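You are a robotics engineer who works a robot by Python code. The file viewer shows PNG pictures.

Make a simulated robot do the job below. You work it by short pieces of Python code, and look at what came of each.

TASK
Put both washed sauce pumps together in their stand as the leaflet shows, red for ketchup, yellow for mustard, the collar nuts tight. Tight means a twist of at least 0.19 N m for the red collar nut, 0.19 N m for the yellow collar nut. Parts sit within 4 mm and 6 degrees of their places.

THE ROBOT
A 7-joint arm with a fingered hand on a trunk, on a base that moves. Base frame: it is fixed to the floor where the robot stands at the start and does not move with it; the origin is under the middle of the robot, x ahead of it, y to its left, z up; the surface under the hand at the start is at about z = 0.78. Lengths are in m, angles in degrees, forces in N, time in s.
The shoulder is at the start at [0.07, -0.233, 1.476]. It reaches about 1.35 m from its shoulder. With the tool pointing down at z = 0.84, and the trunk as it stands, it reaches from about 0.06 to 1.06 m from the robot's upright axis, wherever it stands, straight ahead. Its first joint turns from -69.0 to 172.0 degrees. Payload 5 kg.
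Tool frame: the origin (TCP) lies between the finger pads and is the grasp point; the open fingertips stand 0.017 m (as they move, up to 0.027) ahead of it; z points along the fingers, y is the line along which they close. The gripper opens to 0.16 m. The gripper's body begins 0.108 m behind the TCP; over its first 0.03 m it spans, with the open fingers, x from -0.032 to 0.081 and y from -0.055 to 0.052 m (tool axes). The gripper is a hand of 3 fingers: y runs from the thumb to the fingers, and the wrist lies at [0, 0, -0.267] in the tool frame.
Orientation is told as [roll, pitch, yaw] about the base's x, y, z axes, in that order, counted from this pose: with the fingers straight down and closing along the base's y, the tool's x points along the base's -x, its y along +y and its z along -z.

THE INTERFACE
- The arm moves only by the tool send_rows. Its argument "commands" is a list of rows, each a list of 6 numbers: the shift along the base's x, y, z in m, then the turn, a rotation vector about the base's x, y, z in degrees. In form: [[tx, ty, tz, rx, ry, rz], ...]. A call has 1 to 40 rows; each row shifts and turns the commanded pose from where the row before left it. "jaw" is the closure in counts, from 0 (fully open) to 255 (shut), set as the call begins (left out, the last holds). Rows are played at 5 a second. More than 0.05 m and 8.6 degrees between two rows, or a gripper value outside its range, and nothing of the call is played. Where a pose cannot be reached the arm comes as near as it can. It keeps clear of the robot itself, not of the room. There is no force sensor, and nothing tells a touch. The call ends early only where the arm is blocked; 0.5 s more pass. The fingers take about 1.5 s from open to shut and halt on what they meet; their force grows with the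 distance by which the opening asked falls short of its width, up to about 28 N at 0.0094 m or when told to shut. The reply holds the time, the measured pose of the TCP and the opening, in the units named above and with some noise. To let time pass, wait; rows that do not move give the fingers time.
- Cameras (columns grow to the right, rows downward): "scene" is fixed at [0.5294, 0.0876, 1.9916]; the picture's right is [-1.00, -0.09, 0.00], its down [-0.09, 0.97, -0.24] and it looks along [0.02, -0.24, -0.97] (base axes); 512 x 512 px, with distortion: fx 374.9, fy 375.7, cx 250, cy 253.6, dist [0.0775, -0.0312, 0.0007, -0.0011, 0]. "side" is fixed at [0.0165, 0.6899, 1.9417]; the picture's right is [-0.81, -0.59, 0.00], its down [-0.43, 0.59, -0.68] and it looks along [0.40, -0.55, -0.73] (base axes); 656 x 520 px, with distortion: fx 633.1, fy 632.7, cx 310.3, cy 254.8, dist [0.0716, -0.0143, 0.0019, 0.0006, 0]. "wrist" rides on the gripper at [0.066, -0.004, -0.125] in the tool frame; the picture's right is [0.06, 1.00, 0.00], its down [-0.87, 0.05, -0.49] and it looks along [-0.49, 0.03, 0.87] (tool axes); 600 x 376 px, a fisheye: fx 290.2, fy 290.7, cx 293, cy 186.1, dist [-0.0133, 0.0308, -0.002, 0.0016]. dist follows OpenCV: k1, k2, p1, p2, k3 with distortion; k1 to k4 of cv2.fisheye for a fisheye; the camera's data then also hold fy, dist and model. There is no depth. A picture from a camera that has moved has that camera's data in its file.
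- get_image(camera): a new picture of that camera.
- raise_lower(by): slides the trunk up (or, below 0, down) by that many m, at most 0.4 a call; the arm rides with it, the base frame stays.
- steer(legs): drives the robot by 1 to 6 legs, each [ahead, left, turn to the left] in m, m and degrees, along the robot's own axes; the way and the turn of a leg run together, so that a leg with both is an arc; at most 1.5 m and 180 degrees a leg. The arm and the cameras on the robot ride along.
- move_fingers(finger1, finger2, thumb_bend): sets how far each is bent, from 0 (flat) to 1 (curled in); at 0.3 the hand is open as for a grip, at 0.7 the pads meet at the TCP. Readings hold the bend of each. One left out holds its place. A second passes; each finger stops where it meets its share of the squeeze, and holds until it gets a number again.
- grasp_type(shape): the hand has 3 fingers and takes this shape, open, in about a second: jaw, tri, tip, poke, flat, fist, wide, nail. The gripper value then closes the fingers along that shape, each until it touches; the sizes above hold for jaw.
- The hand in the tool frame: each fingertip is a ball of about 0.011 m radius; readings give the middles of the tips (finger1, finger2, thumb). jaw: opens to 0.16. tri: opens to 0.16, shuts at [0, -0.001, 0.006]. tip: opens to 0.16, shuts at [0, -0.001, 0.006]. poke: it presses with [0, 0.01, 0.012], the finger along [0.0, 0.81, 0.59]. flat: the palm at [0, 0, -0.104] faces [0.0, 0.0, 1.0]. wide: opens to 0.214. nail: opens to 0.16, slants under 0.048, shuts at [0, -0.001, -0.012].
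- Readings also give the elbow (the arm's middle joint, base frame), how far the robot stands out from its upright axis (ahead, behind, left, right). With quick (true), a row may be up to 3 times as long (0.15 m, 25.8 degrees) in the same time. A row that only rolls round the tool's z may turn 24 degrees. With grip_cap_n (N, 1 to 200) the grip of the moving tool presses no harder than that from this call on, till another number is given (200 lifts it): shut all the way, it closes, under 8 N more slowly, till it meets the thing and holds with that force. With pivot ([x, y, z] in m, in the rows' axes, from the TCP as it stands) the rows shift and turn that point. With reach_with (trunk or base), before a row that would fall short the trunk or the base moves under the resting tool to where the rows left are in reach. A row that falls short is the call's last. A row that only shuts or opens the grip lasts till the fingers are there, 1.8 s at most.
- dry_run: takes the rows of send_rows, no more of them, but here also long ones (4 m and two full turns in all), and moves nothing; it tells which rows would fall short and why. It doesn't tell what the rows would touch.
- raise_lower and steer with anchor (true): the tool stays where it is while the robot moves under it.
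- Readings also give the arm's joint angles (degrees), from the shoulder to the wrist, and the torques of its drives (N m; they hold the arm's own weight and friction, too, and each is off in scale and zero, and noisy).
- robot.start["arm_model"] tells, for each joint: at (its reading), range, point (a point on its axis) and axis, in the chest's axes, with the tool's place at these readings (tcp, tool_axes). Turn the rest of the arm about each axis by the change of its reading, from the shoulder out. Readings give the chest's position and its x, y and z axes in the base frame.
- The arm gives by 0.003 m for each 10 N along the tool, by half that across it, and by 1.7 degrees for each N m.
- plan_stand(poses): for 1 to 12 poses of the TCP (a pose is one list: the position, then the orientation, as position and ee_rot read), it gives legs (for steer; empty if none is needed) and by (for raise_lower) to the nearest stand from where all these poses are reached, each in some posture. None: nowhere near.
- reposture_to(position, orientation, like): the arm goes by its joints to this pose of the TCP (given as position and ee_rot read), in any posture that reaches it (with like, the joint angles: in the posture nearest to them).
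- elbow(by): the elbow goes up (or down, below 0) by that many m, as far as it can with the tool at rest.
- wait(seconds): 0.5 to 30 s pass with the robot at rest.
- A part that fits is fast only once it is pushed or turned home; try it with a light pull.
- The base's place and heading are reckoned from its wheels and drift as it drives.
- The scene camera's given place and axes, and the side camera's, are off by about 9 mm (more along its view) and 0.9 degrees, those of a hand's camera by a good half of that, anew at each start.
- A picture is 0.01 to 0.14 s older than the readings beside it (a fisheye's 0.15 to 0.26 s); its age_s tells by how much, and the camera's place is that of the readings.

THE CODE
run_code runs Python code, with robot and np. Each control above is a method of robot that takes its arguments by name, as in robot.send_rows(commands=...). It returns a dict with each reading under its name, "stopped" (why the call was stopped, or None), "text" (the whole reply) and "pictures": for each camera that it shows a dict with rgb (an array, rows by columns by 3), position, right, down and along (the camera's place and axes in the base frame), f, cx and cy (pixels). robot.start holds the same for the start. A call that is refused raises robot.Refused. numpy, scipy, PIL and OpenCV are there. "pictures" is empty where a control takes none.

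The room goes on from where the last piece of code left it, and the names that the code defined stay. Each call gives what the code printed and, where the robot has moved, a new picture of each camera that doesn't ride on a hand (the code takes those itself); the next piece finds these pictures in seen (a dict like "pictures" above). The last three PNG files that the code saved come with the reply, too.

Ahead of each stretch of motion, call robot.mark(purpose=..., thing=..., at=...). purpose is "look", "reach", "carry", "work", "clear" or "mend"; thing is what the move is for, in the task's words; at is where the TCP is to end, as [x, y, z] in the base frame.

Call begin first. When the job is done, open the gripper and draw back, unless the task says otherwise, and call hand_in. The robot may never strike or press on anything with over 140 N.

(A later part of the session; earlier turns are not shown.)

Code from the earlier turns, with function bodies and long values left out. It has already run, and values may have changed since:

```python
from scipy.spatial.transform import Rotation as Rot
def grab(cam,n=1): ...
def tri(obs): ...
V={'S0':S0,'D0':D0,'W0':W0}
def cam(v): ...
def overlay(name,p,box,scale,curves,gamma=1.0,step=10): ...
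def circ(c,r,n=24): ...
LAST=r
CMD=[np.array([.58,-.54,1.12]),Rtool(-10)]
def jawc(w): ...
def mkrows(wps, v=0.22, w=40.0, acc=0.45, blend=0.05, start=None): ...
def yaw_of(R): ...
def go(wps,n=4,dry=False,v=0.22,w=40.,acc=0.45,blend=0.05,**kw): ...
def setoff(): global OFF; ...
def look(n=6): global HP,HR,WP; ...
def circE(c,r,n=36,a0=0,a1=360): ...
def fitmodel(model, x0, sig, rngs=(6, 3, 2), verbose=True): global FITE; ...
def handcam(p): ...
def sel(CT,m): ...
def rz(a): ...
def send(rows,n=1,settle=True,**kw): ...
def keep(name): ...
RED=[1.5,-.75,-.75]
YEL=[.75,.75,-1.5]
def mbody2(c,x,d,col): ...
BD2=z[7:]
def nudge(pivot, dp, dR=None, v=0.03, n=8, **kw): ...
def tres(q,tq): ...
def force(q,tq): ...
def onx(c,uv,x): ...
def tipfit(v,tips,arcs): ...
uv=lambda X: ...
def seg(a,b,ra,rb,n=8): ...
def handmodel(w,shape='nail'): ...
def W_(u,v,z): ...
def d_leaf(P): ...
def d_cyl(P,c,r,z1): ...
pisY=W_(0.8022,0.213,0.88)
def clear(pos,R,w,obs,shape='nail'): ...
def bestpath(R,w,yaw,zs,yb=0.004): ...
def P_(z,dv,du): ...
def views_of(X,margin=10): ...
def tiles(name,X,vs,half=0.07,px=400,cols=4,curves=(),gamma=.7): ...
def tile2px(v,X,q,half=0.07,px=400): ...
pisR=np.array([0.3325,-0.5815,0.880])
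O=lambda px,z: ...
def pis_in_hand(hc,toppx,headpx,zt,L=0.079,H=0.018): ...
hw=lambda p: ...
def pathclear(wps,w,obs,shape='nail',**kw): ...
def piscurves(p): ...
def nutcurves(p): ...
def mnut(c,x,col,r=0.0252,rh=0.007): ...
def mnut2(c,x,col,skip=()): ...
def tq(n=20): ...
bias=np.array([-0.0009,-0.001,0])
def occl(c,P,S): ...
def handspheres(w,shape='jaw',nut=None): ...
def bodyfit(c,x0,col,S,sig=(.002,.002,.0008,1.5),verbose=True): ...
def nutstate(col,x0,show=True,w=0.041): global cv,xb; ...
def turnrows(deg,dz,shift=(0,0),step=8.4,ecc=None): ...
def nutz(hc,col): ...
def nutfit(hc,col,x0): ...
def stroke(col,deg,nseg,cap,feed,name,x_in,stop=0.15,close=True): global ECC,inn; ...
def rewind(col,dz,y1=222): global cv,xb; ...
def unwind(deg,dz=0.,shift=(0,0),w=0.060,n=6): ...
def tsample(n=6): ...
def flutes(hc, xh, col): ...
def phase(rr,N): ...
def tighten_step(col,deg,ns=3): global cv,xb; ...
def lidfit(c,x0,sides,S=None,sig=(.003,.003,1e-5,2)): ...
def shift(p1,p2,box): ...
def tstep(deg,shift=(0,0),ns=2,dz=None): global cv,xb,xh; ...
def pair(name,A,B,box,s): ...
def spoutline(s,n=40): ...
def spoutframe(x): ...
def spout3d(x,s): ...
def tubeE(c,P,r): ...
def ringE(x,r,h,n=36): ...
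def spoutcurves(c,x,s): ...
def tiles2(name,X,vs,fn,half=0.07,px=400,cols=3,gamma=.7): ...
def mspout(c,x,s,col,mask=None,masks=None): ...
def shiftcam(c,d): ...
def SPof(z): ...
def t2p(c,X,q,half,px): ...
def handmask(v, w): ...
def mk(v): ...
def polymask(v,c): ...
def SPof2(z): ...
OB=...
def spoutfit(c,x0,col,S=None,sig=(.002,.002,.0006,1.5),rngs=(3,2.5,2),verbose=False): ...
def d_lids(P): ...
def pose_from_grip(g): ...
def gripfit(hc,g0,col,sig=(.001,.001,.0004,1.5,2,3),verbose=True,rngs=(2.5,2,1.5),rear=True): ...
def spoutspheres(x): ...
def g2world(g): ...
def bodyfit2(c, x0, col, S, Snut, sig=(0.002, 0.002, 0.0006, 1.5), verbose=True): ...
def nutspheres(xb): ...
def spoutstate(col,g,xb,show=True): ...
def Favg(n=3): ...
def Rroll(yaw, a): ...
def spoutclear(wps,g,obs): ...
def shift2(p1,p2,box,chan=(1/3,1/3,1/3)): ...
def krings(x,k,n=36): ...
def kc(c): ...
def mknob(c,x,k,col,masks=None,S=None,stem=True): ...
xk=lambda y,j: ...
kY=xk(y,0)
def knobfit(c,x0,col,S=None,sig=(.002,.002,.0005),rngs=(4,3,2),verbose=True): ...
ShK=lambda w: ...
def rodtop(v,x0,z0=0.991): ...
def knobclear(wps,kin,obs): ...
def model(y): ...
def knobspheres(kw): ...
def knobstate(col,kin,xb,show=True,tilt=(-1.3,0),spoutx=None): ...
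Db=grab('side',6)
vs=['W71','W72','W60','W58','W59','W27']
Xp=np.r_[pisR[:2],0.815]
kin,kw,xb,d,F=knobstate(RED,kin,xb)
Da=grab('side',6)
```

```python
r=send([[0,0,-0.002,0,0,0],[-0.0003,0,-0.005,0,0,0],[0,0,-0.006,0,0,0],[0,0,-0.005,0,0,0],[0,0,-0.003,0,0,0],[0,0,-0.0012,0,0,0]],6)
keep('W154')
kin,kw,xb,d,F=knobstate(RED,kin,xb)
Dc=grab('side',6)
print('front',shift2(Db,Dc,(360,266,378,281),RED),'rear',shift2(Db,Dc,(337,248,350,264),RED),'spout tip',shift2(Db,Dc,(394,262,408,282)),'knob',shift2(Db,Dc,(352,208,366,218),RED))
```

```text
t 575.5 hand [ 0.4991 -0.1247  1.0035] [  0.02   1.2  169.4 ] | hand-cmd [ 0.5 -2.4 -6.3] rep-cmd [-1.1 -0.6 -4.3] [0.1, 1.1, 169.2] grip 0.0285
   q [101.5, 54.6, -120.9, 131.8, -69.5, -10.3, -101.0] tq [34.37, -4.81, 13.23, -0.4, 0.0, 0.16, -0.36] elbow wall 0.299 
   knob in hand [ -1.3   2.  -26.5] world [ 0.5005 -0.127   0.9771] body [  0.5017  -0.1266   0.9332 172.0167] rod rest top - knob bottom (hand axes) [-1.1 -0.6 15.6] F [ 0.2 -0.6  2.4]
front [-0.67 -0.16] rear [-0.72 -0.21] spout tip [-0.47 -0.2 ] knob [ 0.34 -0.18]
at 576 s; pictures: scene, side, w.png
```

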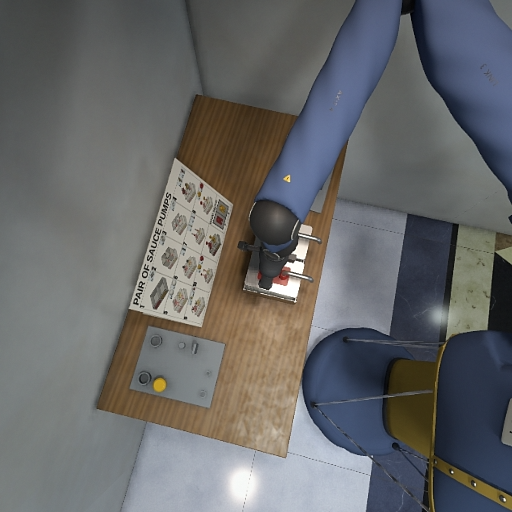

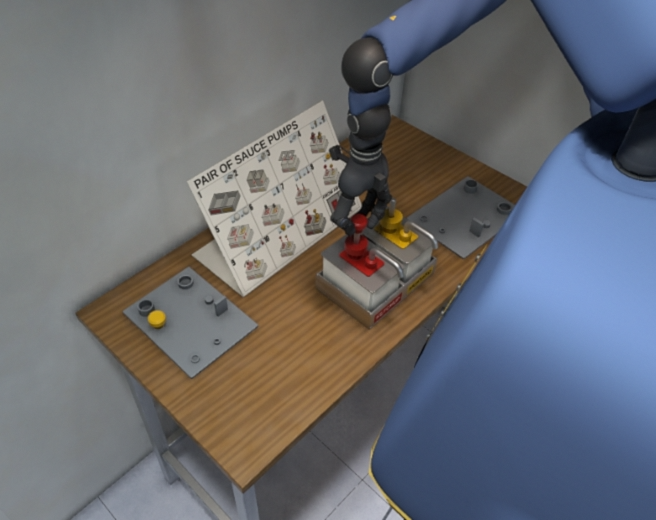

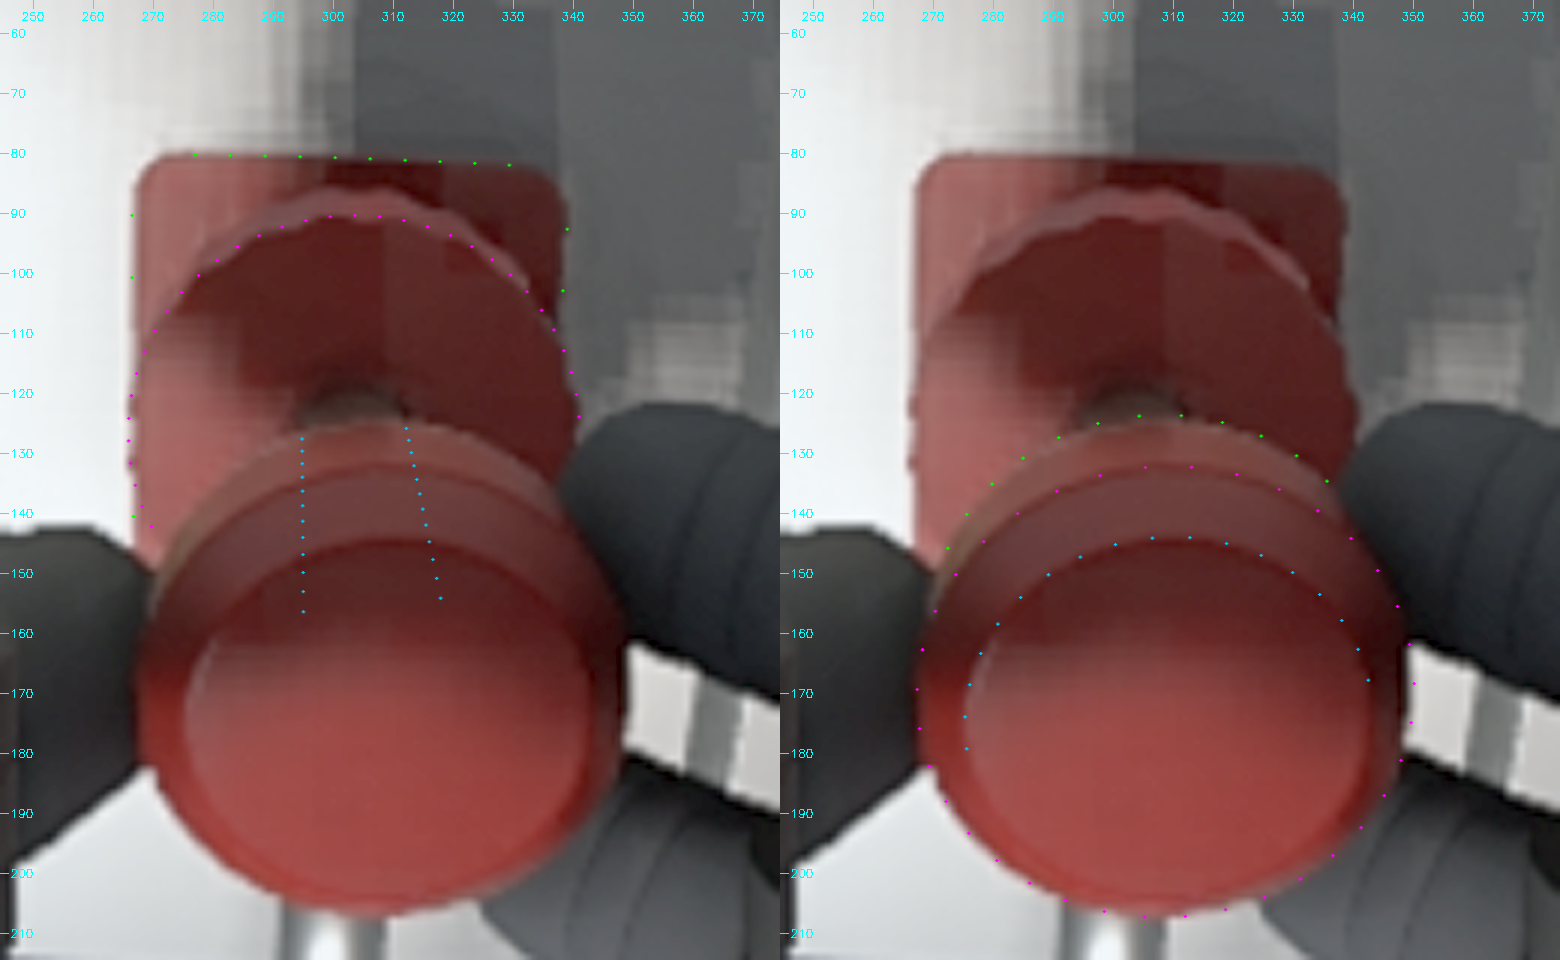

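```python
bodyR10=xb.copy()
OFF=np.array([0.0005,-0.001,-0.0068]);p0=CMD[0]+OFF
OB['knobR']=lambda P:d_cyl(P,np.array([0.4995,-0.1272]),0.019,1.011)
OB['cupY']=lambda P:d_cyl(P,np.array([0.838,0.208]),0.02,0.803)
yK=170.
gK=kY+[0,0,0.0295]-rz(yK)@np.array([0,0.0028,0])
wp1=[(p0+[0,0,0.02],CMD[1],0.08),(p0+[0.002,0.003,0.05],yK)]
wp2=[(np.array([0.58,0.03,1.06]),yK),(np.array([0.74,0.215,0.95]),yK),(gK+[0,0,0.075],yK),(gK+[0,0,0.035],yK,0.12)]
print(pathclear(wp1+wp2+[(gK,yK)],0.055,OB,'jaw'))
go(wp1+wp2+[(gK,yK)],dry=True)
robot.mark(purpose="clear",thing="red knob",at=[float(a) for a in wp1[-1][0]])
rows=np.vstack([np.zeros((2,6)),mkrows([(np.array(x[0])-OFF,)+tuple(x[1:]) for x in wp1])])
r=send(rows,3,settle=False,jaw=jawc(0.055))
keep('W155')
robot.mark(purpose="reach",thing="yellow knob",at=[float(a) for a in gK])
r=go(wp2,6)
keep('W156')
c=cam(WP);xk_,cv=knobfit(c,kY+rz(yK)@bias,YEL,handspheres(0.055),rngs=(5,3,2))
overlay('w.png',c,(220,60,400,220),5.5,cv,0.7)
```

```text
{'rodY': 58.4, 'nutY': 71.8, 'rodR': 21.4, 'leaf': 106.4, 'lids': 87.9, 'nutR': 51.1, 'spoutR': 53.0, 'spoutY': 82.1, 'wallR': 339.8, 'knobR': 7.7, 'cupY': 18.6}
19 rows every row is in reach
fingertips at the last pose, as now bent (base frame): [[0.796, 0.198, 0.808], [0.767, 0.206, 0.808], [0.79, 0.25, 0.81]]
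t 578.6 hand [ 0.5016 -0.1189  1.0518] [  0.     0.18 169.41] | hand-cmd [ 1.   0.5 -8.1] rep-cmd [ 0.3  0.7 -6.3] [0.2, 0.0, 169.3] grip 0.0546
   q [106.0, 54.6, -118.8, 133.2, -72.7, -4.1, -99.1] tq [34.33, -6.43, 13.98, -1.36, -0.04, 0.08, -0.26] elbow wall 0.300 
t 582.8 hand [0.787  0.2257 0.8482] [  0.08   0.11 169.44] | hand-cmd [ 0.6  0.1 -6.1] rep-cmd [-0.4  1.3 -4.4] [0.2, 0.0, 169.3] grip 0.0545
   q [85.5, 6.4, -117.3, 77.3, -62.1, 1.1, -102.4] tq [55.14, 0.54, 14.94, -3.89, -0.12, 0.03, -0.36] elbow wall 0.719 
fit [0.7863 0.2207 0.7798] n [14, 25, 36] med res 0.21 sd [0.0001 0.0001 0.0004]
at 583 s; pictures: scene, side, w.png
```

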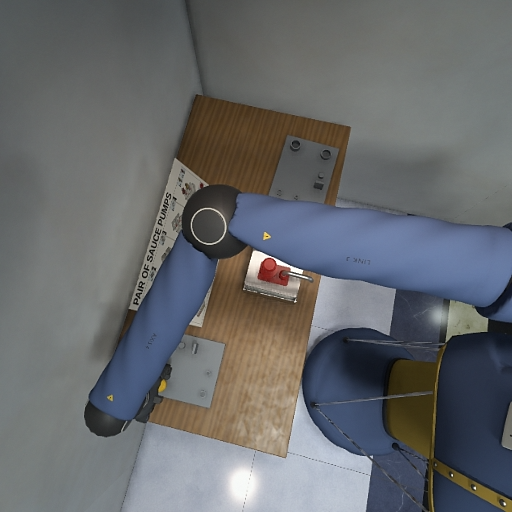

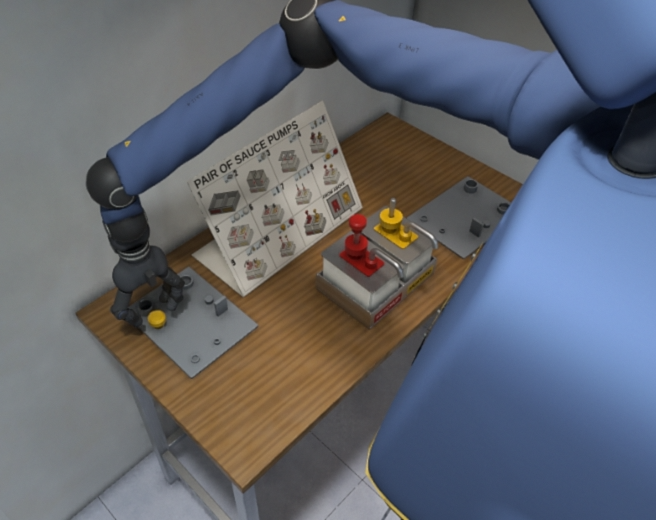

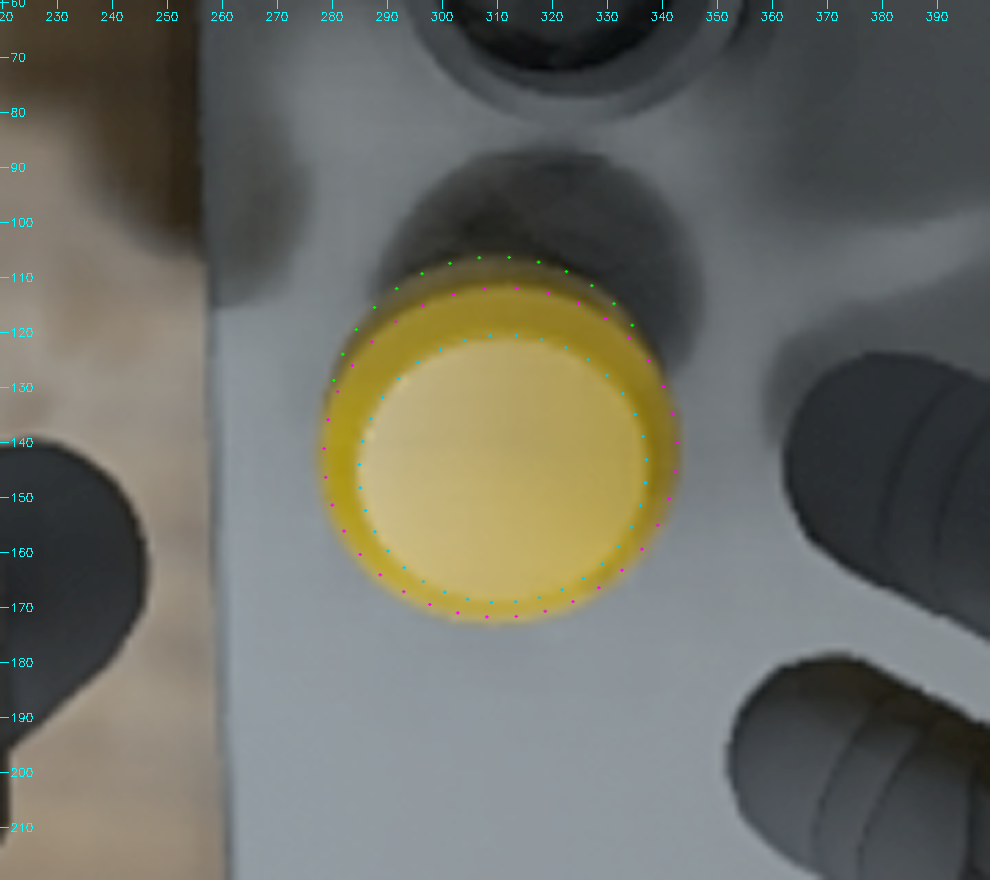

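```python
def mknob(c,x,k,col,masks=None,S=None,stem=True):
    Rr=krings(x,k);d=c['position']-np.array(x[:3])-[0,0,k[3]];a=np.radians(np.arange(36)*10);cs=np.cos(a-np.arctan2(d[1],d[0]));st=np.hypot(d[0],d[1])/d[2]
    if masks is None:
        m=[(cs>0.35)&(st>0.3),cs>0.45,cs<0.25,(cs>0)|(st<0.55)];rr=[Rr[1],Rr[2],Rr[2],Rr[3]]
        if S is not None: m=[a_&~occl(c,r_[0],S) for a_,r_ in zip(m,rr)]
        return m
    opts=[dict(pol=0,minmag=1.5),dict(pol=0,minmag=1.5),dict(pol=-1,chan=col,minmag=2),dict(pol=0,minmag=1.2)]
    return [(c,*sel(r_,m),o) for r_,m,o in zip([Rr[1],Rr[2],Rr[2],Rr[3]],masks,opts) if m.sum()>1]
xk_,cv=knobfit(c,np.r_[0.7875,0.2205,0.783],YEL,handspheres(0.055),sig=(.002,.002,.0002),rngs=(3,2,1.5))
kt=np.r_[xk_[:2],0.783]-rz(yK)@bias
gK=kt+[0,0,0.029]-rz(yK)@np.array([0,0.003,0])
setoff()
r=go([(gK,yK)],6,v=0.06)
keep('W157')
hc=handcam(WP)
kin,cv=knobfit(hc,rz(-yaw_of(HR))@(kt-HP)+bias,YEL,ShK(0.055),sig=(.002,.002,.001));print(kin*1000)
overlay('w.png',hc,(220,80,400,240),5.5,cv,0.7)
```

```text
fit [0.7868 0.2209 0.7818] n [13, 12, 21, 36] med res 0.20 sd [0.0001 0.0001 0.0003]
t 584.6 hand [0.7854 0.2231 0.8109] [  0.1    0.11 169.29] | hand-cmd [-0.2  0.2 -7.2] rep-cmd [-2.  -0.  -4.6] [0.2, 0.0, 169.3] grip 0.0545
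   q [83.1, 5.8, -118.5, 74.7, -60.3, 0.3, -104.0] tq [54.77, -0.91, 14.98, -2.71, -0.18, 0.14, -0.4] elbow wall 0.728 
fit [-0.0004  0.0011 -0.0291] n [12, 13, 21, 31] med res 0.19 sd [0.0001 0.     0.0002]
[ -0.3739   1.146  -29.0871]
at 585 s; pictures: scene, side, w.png
```

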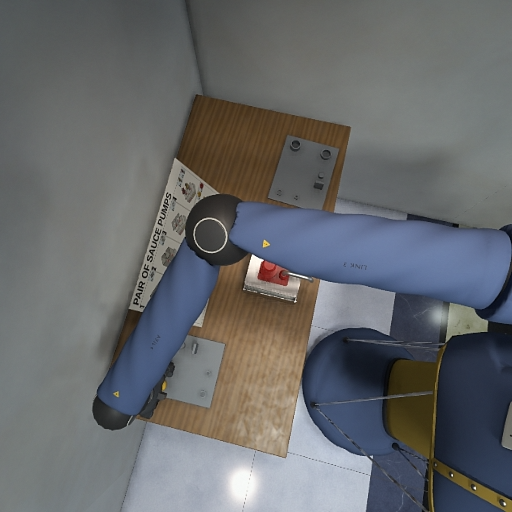

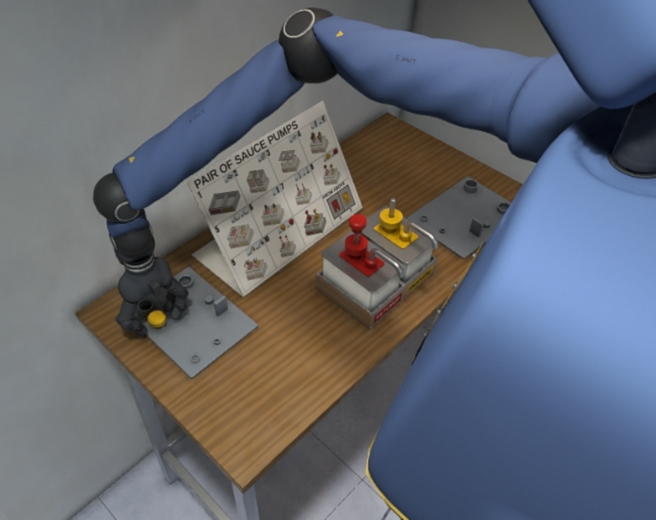

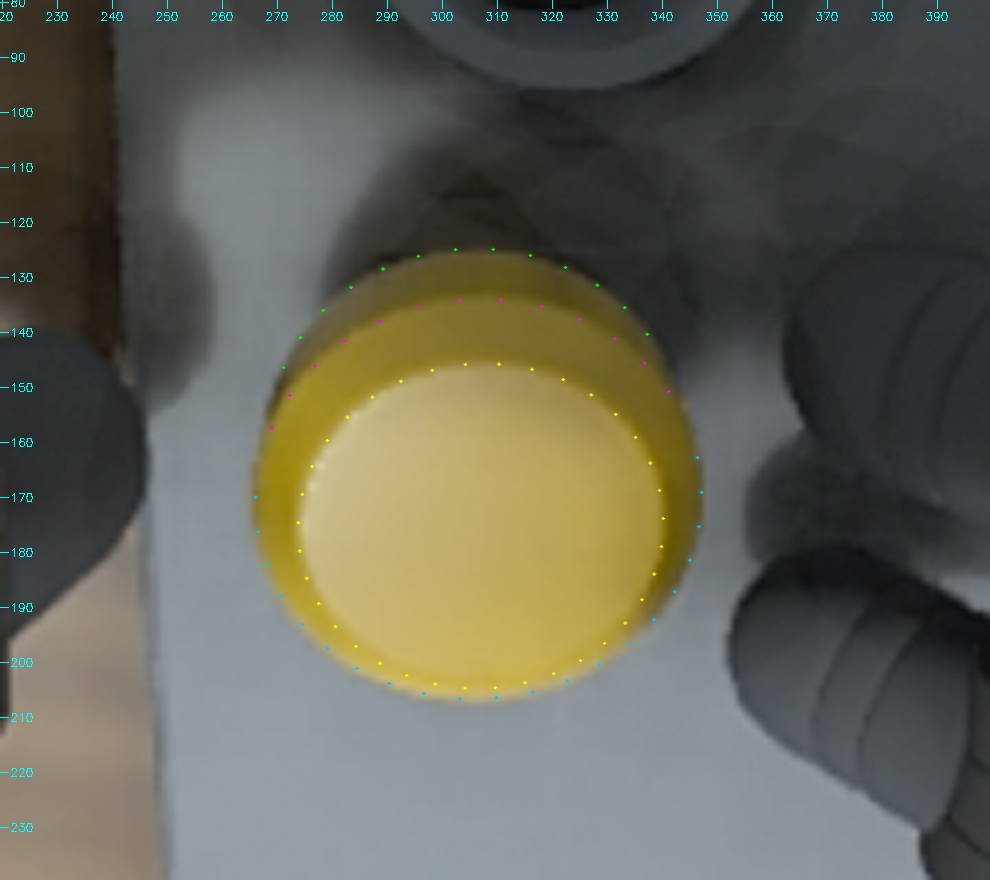

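```python
r=send([[0]*6],6,jaw=255,grip_cap_n=28)
print(np.array(LAST['fingertips'])*1000)
keep('W158')
hc=handcam(WP);kin,cv=knobfit(hc,np.array([-0.001,0.0018,-0.0288]),YEL,ShK(0.028),sig=(.002,.002,.001));print(kin*1000)
assert 0.024<LAST['grip_width']<0.034
yP=170.
rodY=np.array([0.4825,-0.2410,0.9915]);kint=kin-bias
hov=rodY+[0,0,0.009]-rz(yP)@kint
setoff();OFF=np.array([-0.0003,-0.001,OFF[2]]);p0=CMD[0]+OFF
wps=[(p0+[0,0,0.04],CMD[1],0.09),(np.array([0.70,0.19,0.98]),yP),(np.array([0.545,-0.02,1.085]),yP),(np.array([0.486,-0.215,1.08]),yP),(hov+[0,0,0.018],yP,0.12),(hov,yP,0.06)]
print(hov,pathclear(wps,0.028,OB,'jaw'),knobclear(wps,kint,OB))
robot.mark(purpose="carry",thing="yellow knob",at=[float(a) for a in hov-[0,0,0.024]])
r=go(wps,6)
keep('W159')
hc=handcam(WP)
for h in (handcam(V['W158']),hc): k_,cv=knobfit(h,np.r_[kin,0,0],YEL,ShK(0.028),sig=(.001,.001,.001,3,3),rngs=(2.5,2,1.5))
xb=np.r_[rodY[:2],0.932,171.]+np.r_[rz(yP)@bias,0]
kin,kw,xb,d,F=knobstate(YEL,kin,xb,tilt=(0,0))
```

```text
t 586.6 hand [0.7853 0.2231 0.8108] [  0.1    0.11 169.29] | hand-cmd [-0.3  0.2 -7.3] rep-cmd [-2.1 -0.  -4.6] [0.2, 0.0, 169.3] grip 0.0278
   q [83.1, 5.8, -118.5, 74.7, -60.3, 0.3, -104.0] tq [55.07, -0.17, 13.42, -3.97, -0.11, 0.03, -0.5] elbow wall 0.728 
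[[ 15.1  25.    6.4]
 [-15.   21.8   5.6]
 [ -0.2 -24.7   3.8]]
fit [-0.0009  0.0024 -0.0278] n [12, 13, 21, 29] med res 0.33 sd [0.0001 0.0001 0.0003]
[ -0.9359   2.4119 -27.8457]
[ 0.4831 -0.2376  1.0283] {'rodY': 25.4, 'nutY': 71.3, 'rodR': 72.9, 'leaf': 101.8, 'lids': 109.3, 'nutR': 91.5, 'spoutR': 106.7, 'spoutY': 64.3, 'wallR': 273.1, 'knobR': 53.1, 'cupY': 14.2} {'rodY': 8.5, 'nutY': 60.5, 'rodR': 62.3, 'leaf': 143.0, 'lids': 98.5, 'nutR': 99.5, 'spoutR': 110.4, 'spoutY': 56.9, 'wallR': 281.8, 'knobR': 42.8, 'cupY': 15.6}
t 591.9 hand [ 0.484  -0.2367  1.0279] [ -0.1    0.06 169.42] | hand-cmd [ 0.6 -0.1 -7.8] rep-cmd [-0.6  0.  -6.3] [-0.1, 0.0, 169.3] grip 0.0278
   q [106.6, 68.3, -122.0, 129.3, -73.4, -5.8, -116.4] tq [29.36, -9.45, 14.4, -0.97, -0.16, 0.05, -0.26] elbow wall 0.223 
fit [-0.0004  0.0017 -0.028  -0.8981 -1.6395] n [11, 13, 21, 31] med res 0.20 sd [0.0002 0.0002 0.0002 0.3484 0.3185]
fit [-0.0001  0.002  -0.028  -2.3143 -1.0553] n [12, 11, 21, 28] med res 0.22 sd [0.0002 0.0002 0.0002 0.3556 0.4029]
   knob in hand [ -1.9   2.5 -27.2] world [ 0.4854 -0.2394  1.0008] body [  0.4854  -0.2399   0.9319 170.9865] rod rest top - knob bottom (hand axes) [-0.1  0.4 -9.4] F [-0.1 -0.   1. ]
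at 592 s; pictures: scene, side, w.png
```

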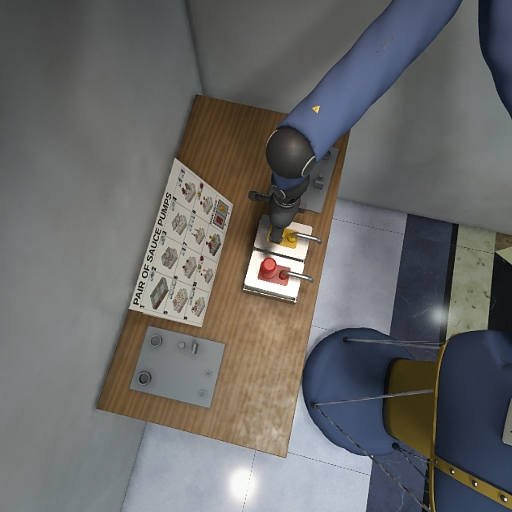

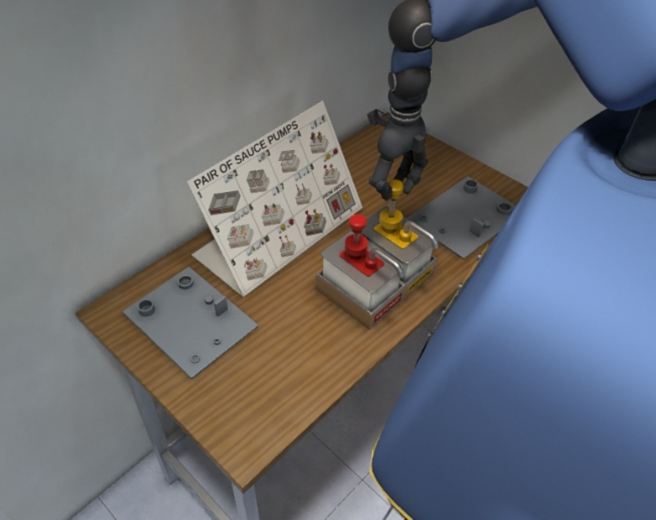

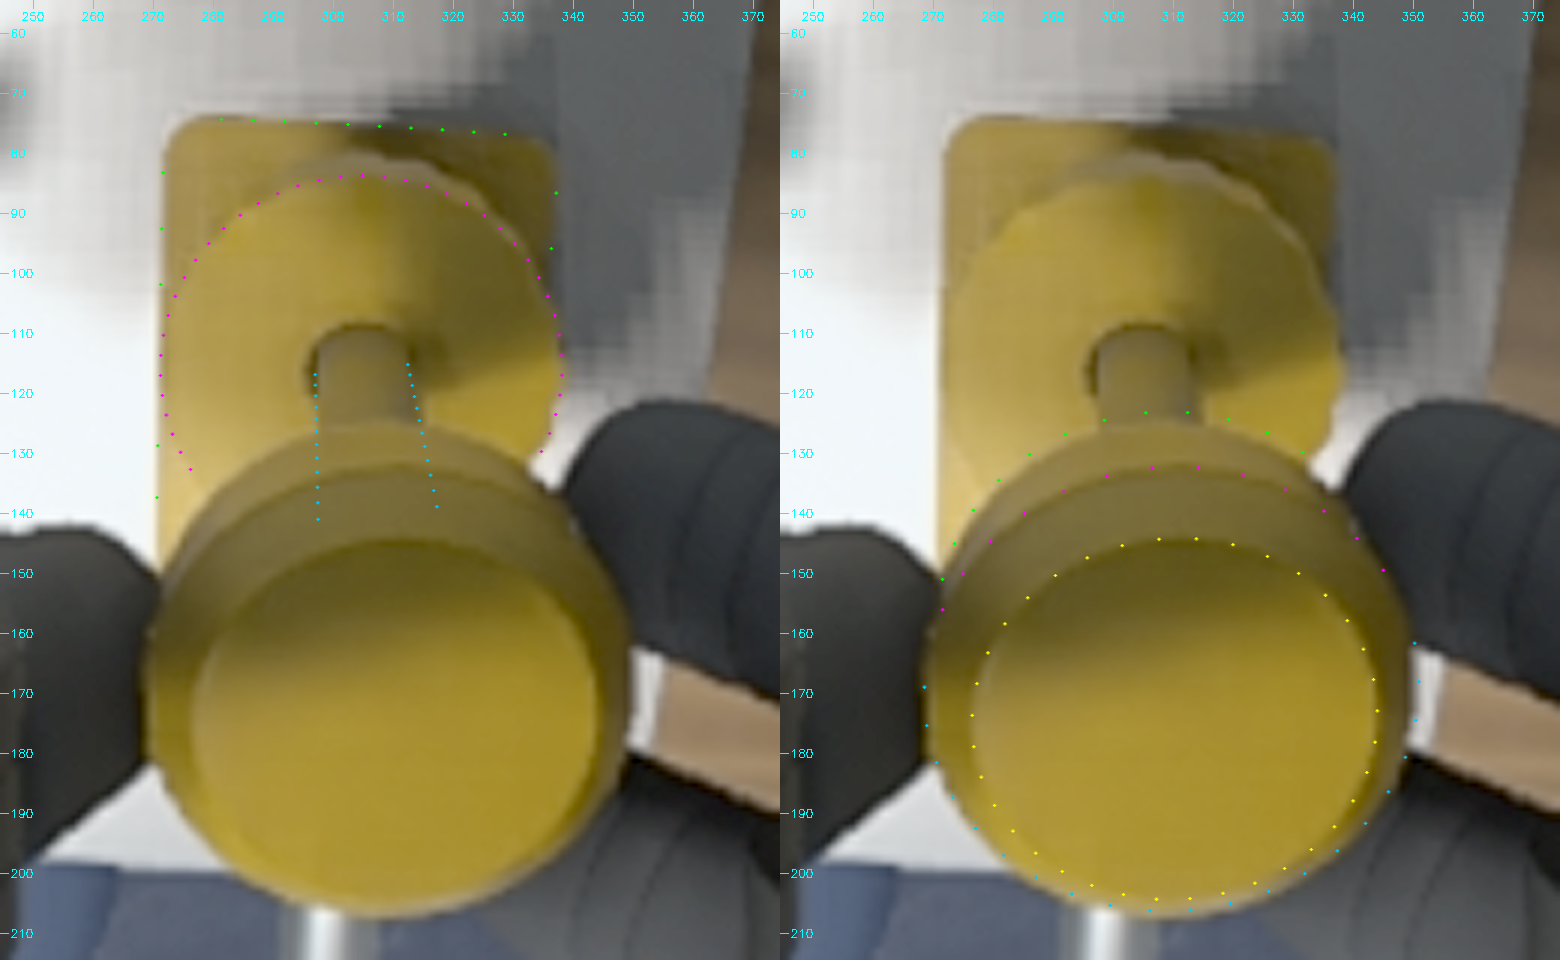

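```python
kin,kw,xb,d,F=knobstate(YEL,kin,xb,tilt=(-1.6,-0.4),show=False)
dR=Rot.from_rotvec(rz(yaw_of(HR))@np.array([np.radians(0.3),np.radians(1.4),0])).as_matrix()
r=nudge(kw,d+rz(yP)@np.array([0,0.0004,0.0025]),dR,v=0.03)
keep('W160')
kin,kw,xb,d,F=knobstate(YEL,kin,xb,tilt=(-1.6,-0.4))
```

```text
knob in hand [ -0.7   2.3 -27.7] world [ 0.4842 -0.2391  1.0002] body [  0.4854  -0.2398   0.932  170.9802] rod rest top - knob bottom (hand axes) [-1.3  0.5 -8.8] F [-0.1 -0.   1. ]
t 593.3 hand [ 0.485  -0.2383  1.0226] [  0.37   1.37 169.5 ] | hand-cmd [ 1.2 -0.9 -6.8] rep-cmd [ 1.  -0.6 -6.4] [0.4, 1.3, 169.5] grip 0.0278
   q [105.9, 68.4, -122.2, 129.6, -72.8, -8.1, -116.1] tq [28.26, -8.11, 14.48, -0.76, -0.14, 0.18, -0.35] elbow wall 0.220 
   knob in hand [ -0.6   2.3 -28. ] world [ 0.4857 -0.241   0.9947] body [  0.486   -0.2413   0.9431 171.0821] rod rest top - knob bottom (hand axes) [-0.3  0.2  7.9] F [ 0.6 -0.5  1.4]
at 593 s; pictures: scene, side, w.png
```

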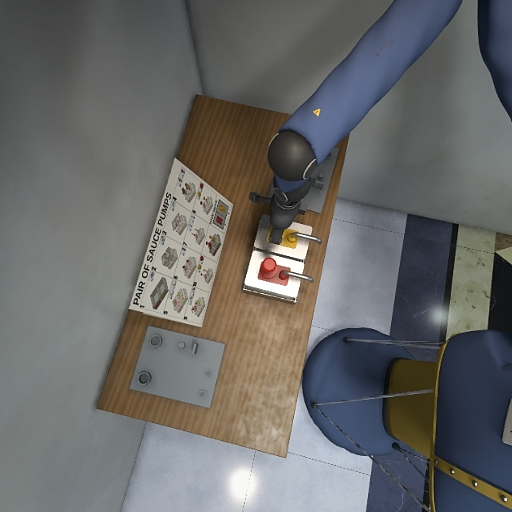

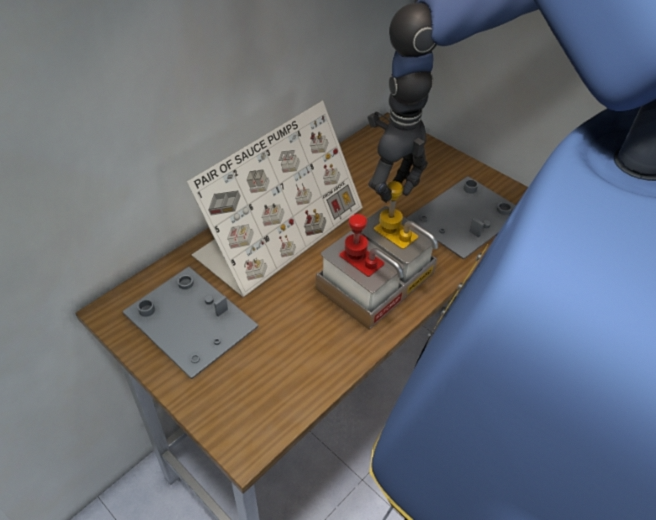

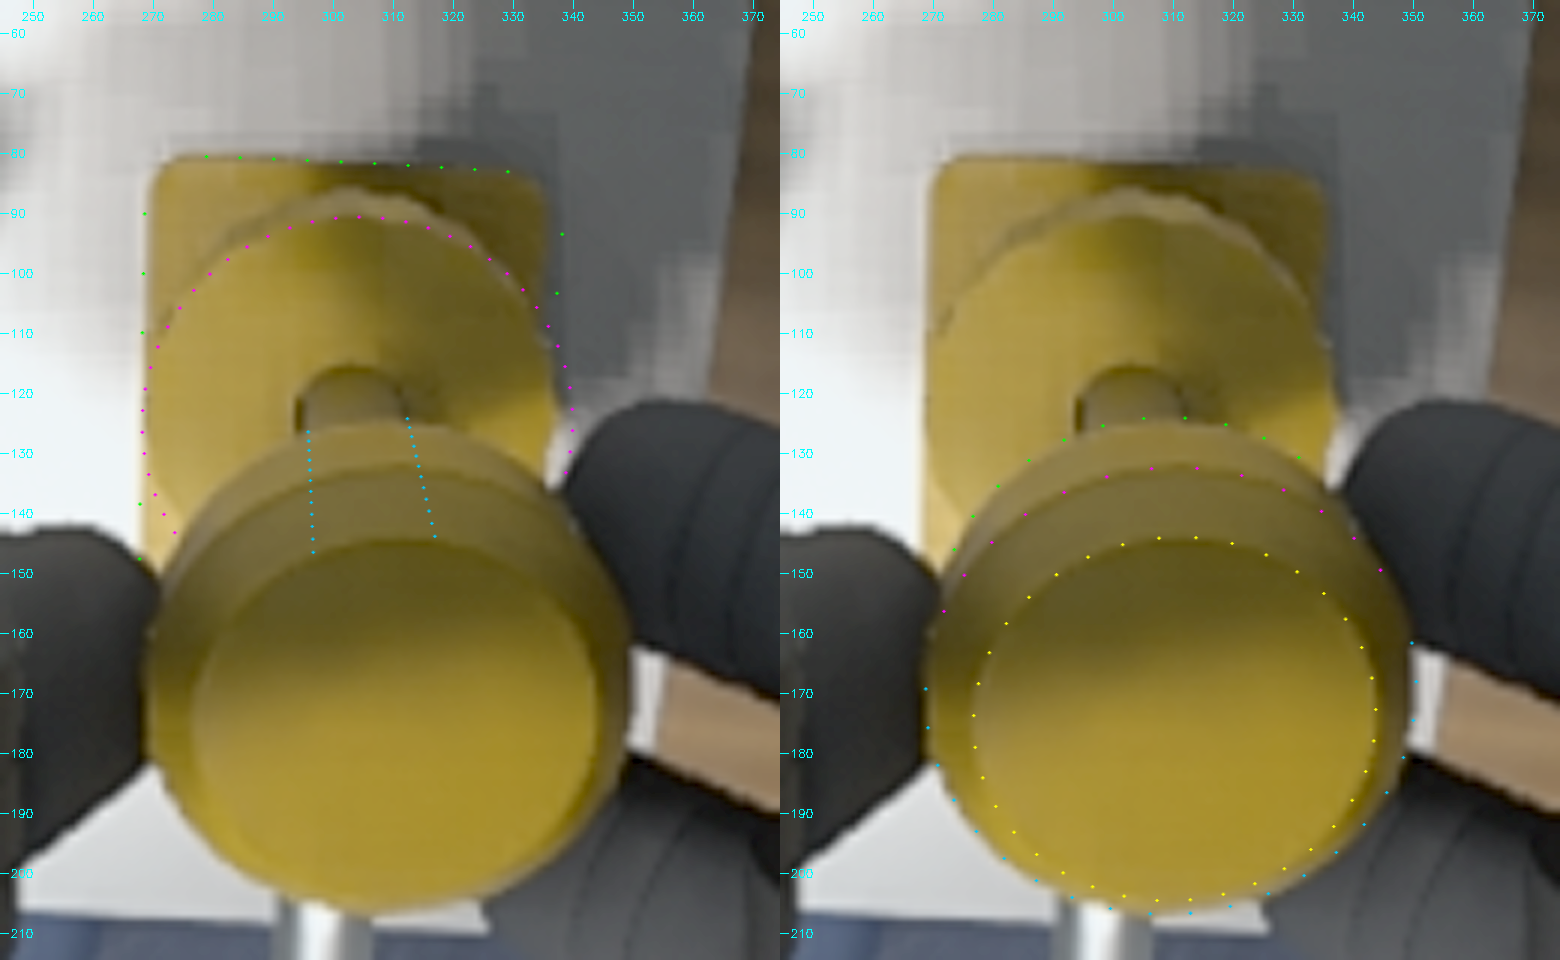

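```python
def bodyfit2(c,x0,col,S,Snut,sig=(.002,.002,.0006,1.5),verbose=True,rngs=(2.5,2,1.5)):
    M=[~occl(c,k[1],np.vstack([S,Snut])) for k in mbody2(c,x0,BD2,col)]
    nt=lambda x: circE(np.r_[x[:2],x[2]+0.0068],0.0250,60)
    mn=~occl(c,nt(x0)[0],S);far=np.einsum('ij,j->i',nt(x0)[1][1],c['position']-x0[:3]);
    def model(x):
        ks=mbody2(c,x,BD2,col)
        return [(k[0],k[1][m],k[2][:,m],k[3]) for i,(k,m) in enumerate(zip(ks,M)) if m.sum()>1 and i==0]+[(c,*sel(nt(x),mn&(far>0)),dict(pol=0,minmag=2.5))]
    x=fitmodel(model,x0,sig,rngs=rngs,verbose=verbose);return x,[k[1] for k in model(x)]
xb=np.array([0.4845,-0.2405,0.932,171.])
kin,kw,xb,d,F=knobstate(YEL,kin,xb,tilt=(-1.6,-0.4))
```

```text
knob in hand [ -0.6   2.3 -28. ] world [ 0.4857 -0.241   0.9947] body [  0.4843  -0.2406   0.9323 170.6237] rod rest top - knob bottom (hand axes) [ 1.4 -0.2 -2.9] F [ 0.6 -0.5  1.4]
at 593 s; pictures: w.png
```

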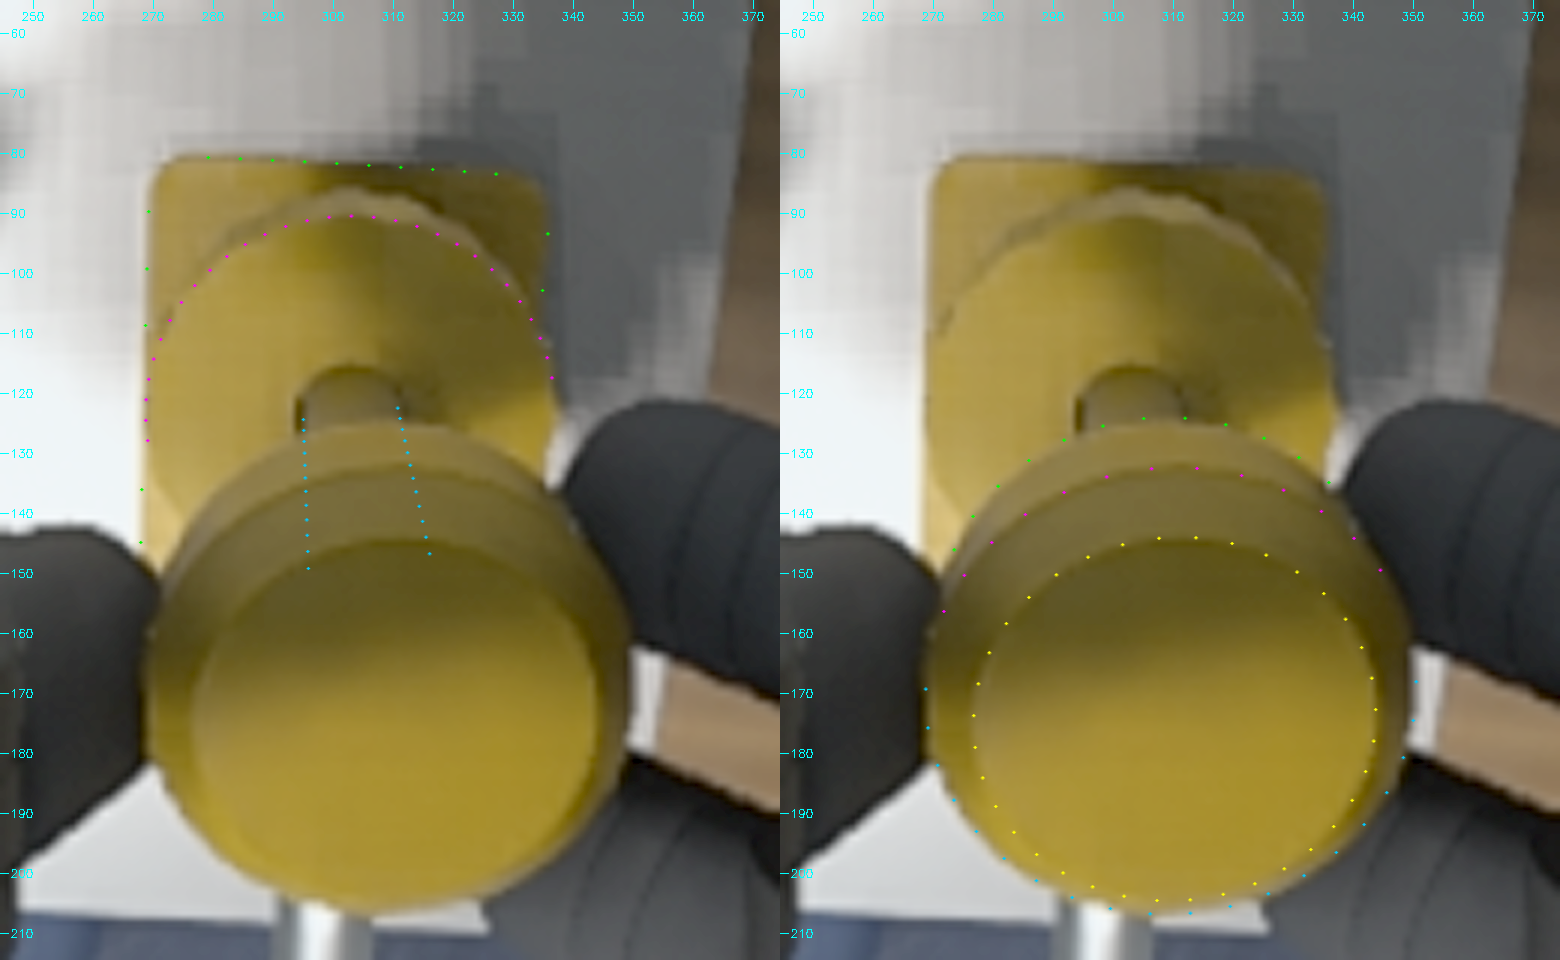

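```python
dd=rz(yP)@np.array([0.0011,0.0002,-0.001])
r=send([np.r_[dd,0,0,0]],6)
kin,kw,xb,d,F=knobstate(YEL,kin,xb+np.r_[0,0,0,0],tilt=(-1.6,-0.4));keep('W161')
e=rz(-yP)@d
if np.hypot(e[0],e[1]+0.0003)<0.0008:
    r=send([[0,0,-0.002,0,0,0],[0,0,-0.003,0,0,0],[0,0,-0.004,0,0,0],[0,0,-0.003,0,0,0],[0,0,-0.002,0,0,0]],6)
    keep('W162');kin,kw,xb,d,F=knobstate(YEL,kin,xb,tilt=(-1.6,-0.4))
```

```text
t 594.2 hand [ 0.4816 -0.2387  1.0212] [  0.3    1.47 169.43] | hand-cmd [-1.1 -1.2 -7.2] rep-cmd [ 0.3 -0.8 -5.1] [0.4, 1.3, 169.5] grip 0.0278
   q [105.8, 68.5, -122.2, 129.7, -72.8, -8.2, -116.2] tq [28.34, -9.03, 14.16, -1.29, -0.13, 0.18, -0.38] elbow wall 0.224 
   knob in hand [ -0.6   2.3 -27.9] world [ 0.4825 -0.2414  0.9933] body [  0.4849  -0.2402   0.9317 167.0775] rod rest top - knob bottom (hand axes) [-2.1 -1.6 -2.1] F [ 0.4 -0.5  1.8]
at 594 s; pictures: scene, side, w.png
```

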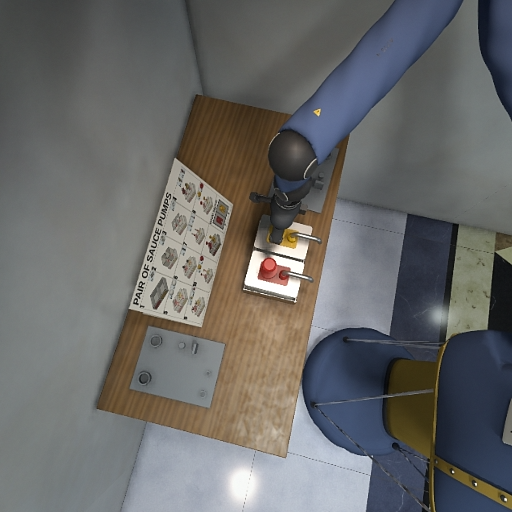

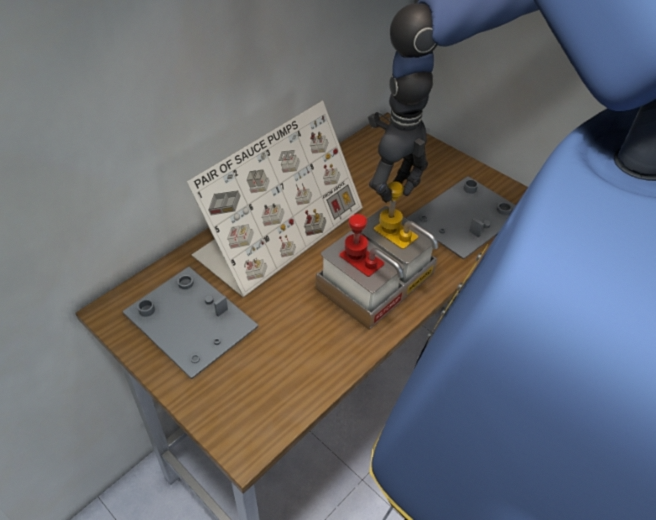

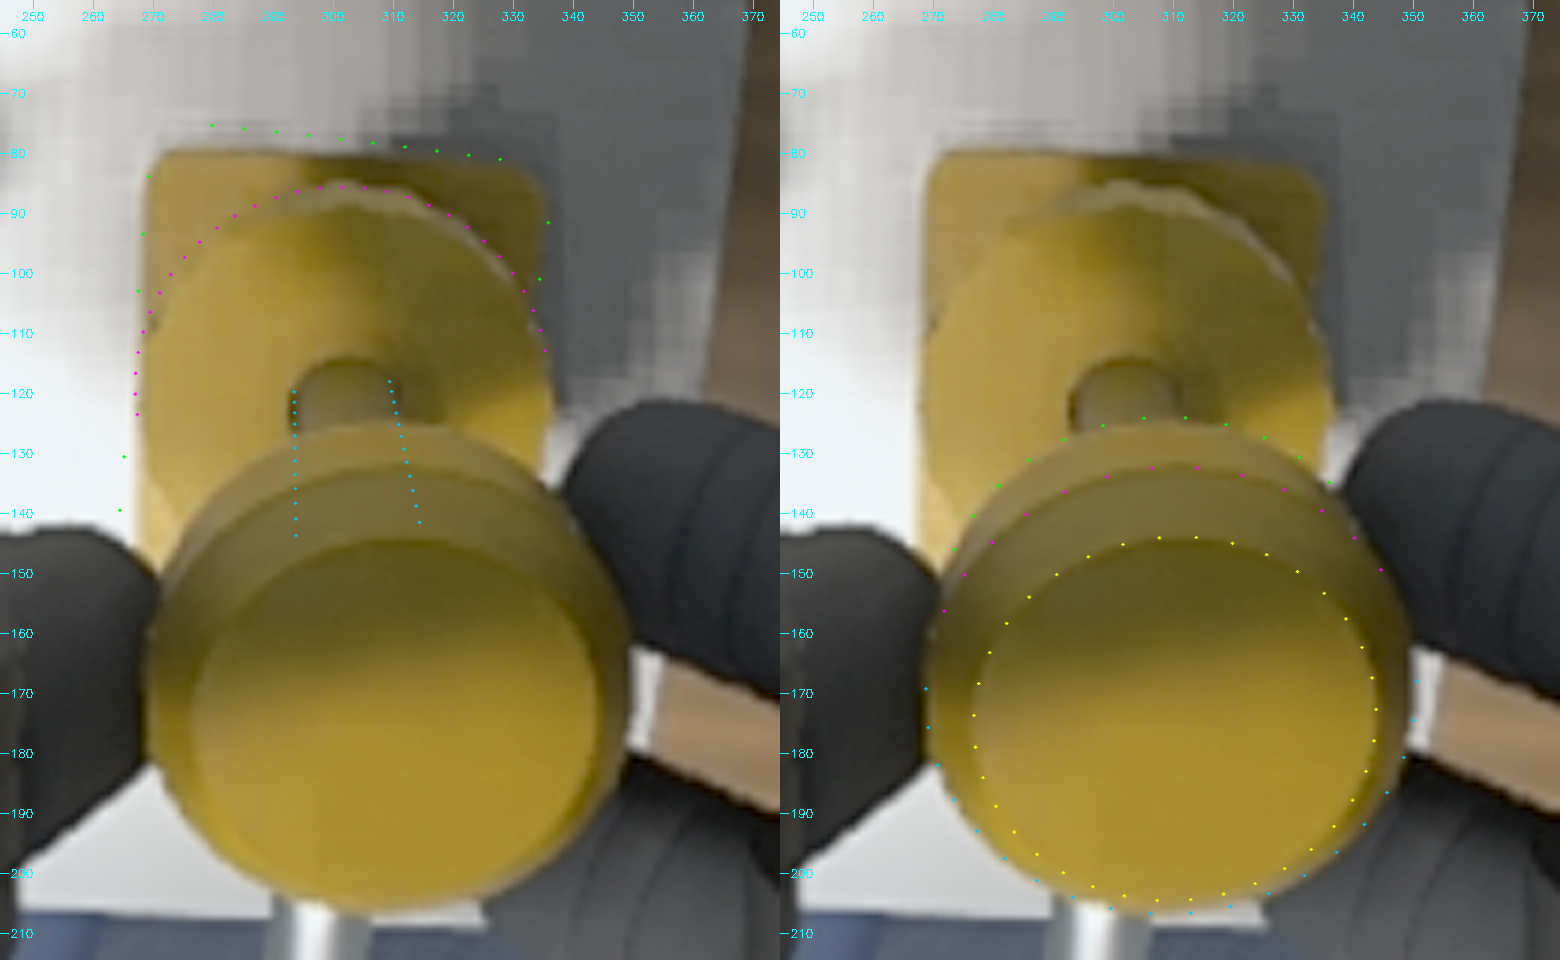

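```python
def knobstate2(col,kin,xb,rel,**kw):
    # start the body fit from its expected place relative to the knob
    kw_=HP+(HR@np.diag([-1,1,-1.]))@kin
    x0=np.r_[(kw_+rz(yaw_of(HR))@np.r_[rel,0])[:2],0.9322,171.]
    return knobstate(col,kin,x0,**kw)
kin,kw,xb,d,F=knobstate2(YEL,kin,xb,(0.0004,-0.0006),tilt=(-1.6,-0.4))
```

```text
knob in hand [ -0.6   2.3 -28. ] world [ 0.4824 -0.2413  0.9932] body [  0.4827  -0.2404   0.9326 170.9996] rod rest top - knob bottom (hand axes) [-0.1 -1.  -1.1] F [ 0.4 -0.5  1.8]
at 594 s; pictures: w.png
```

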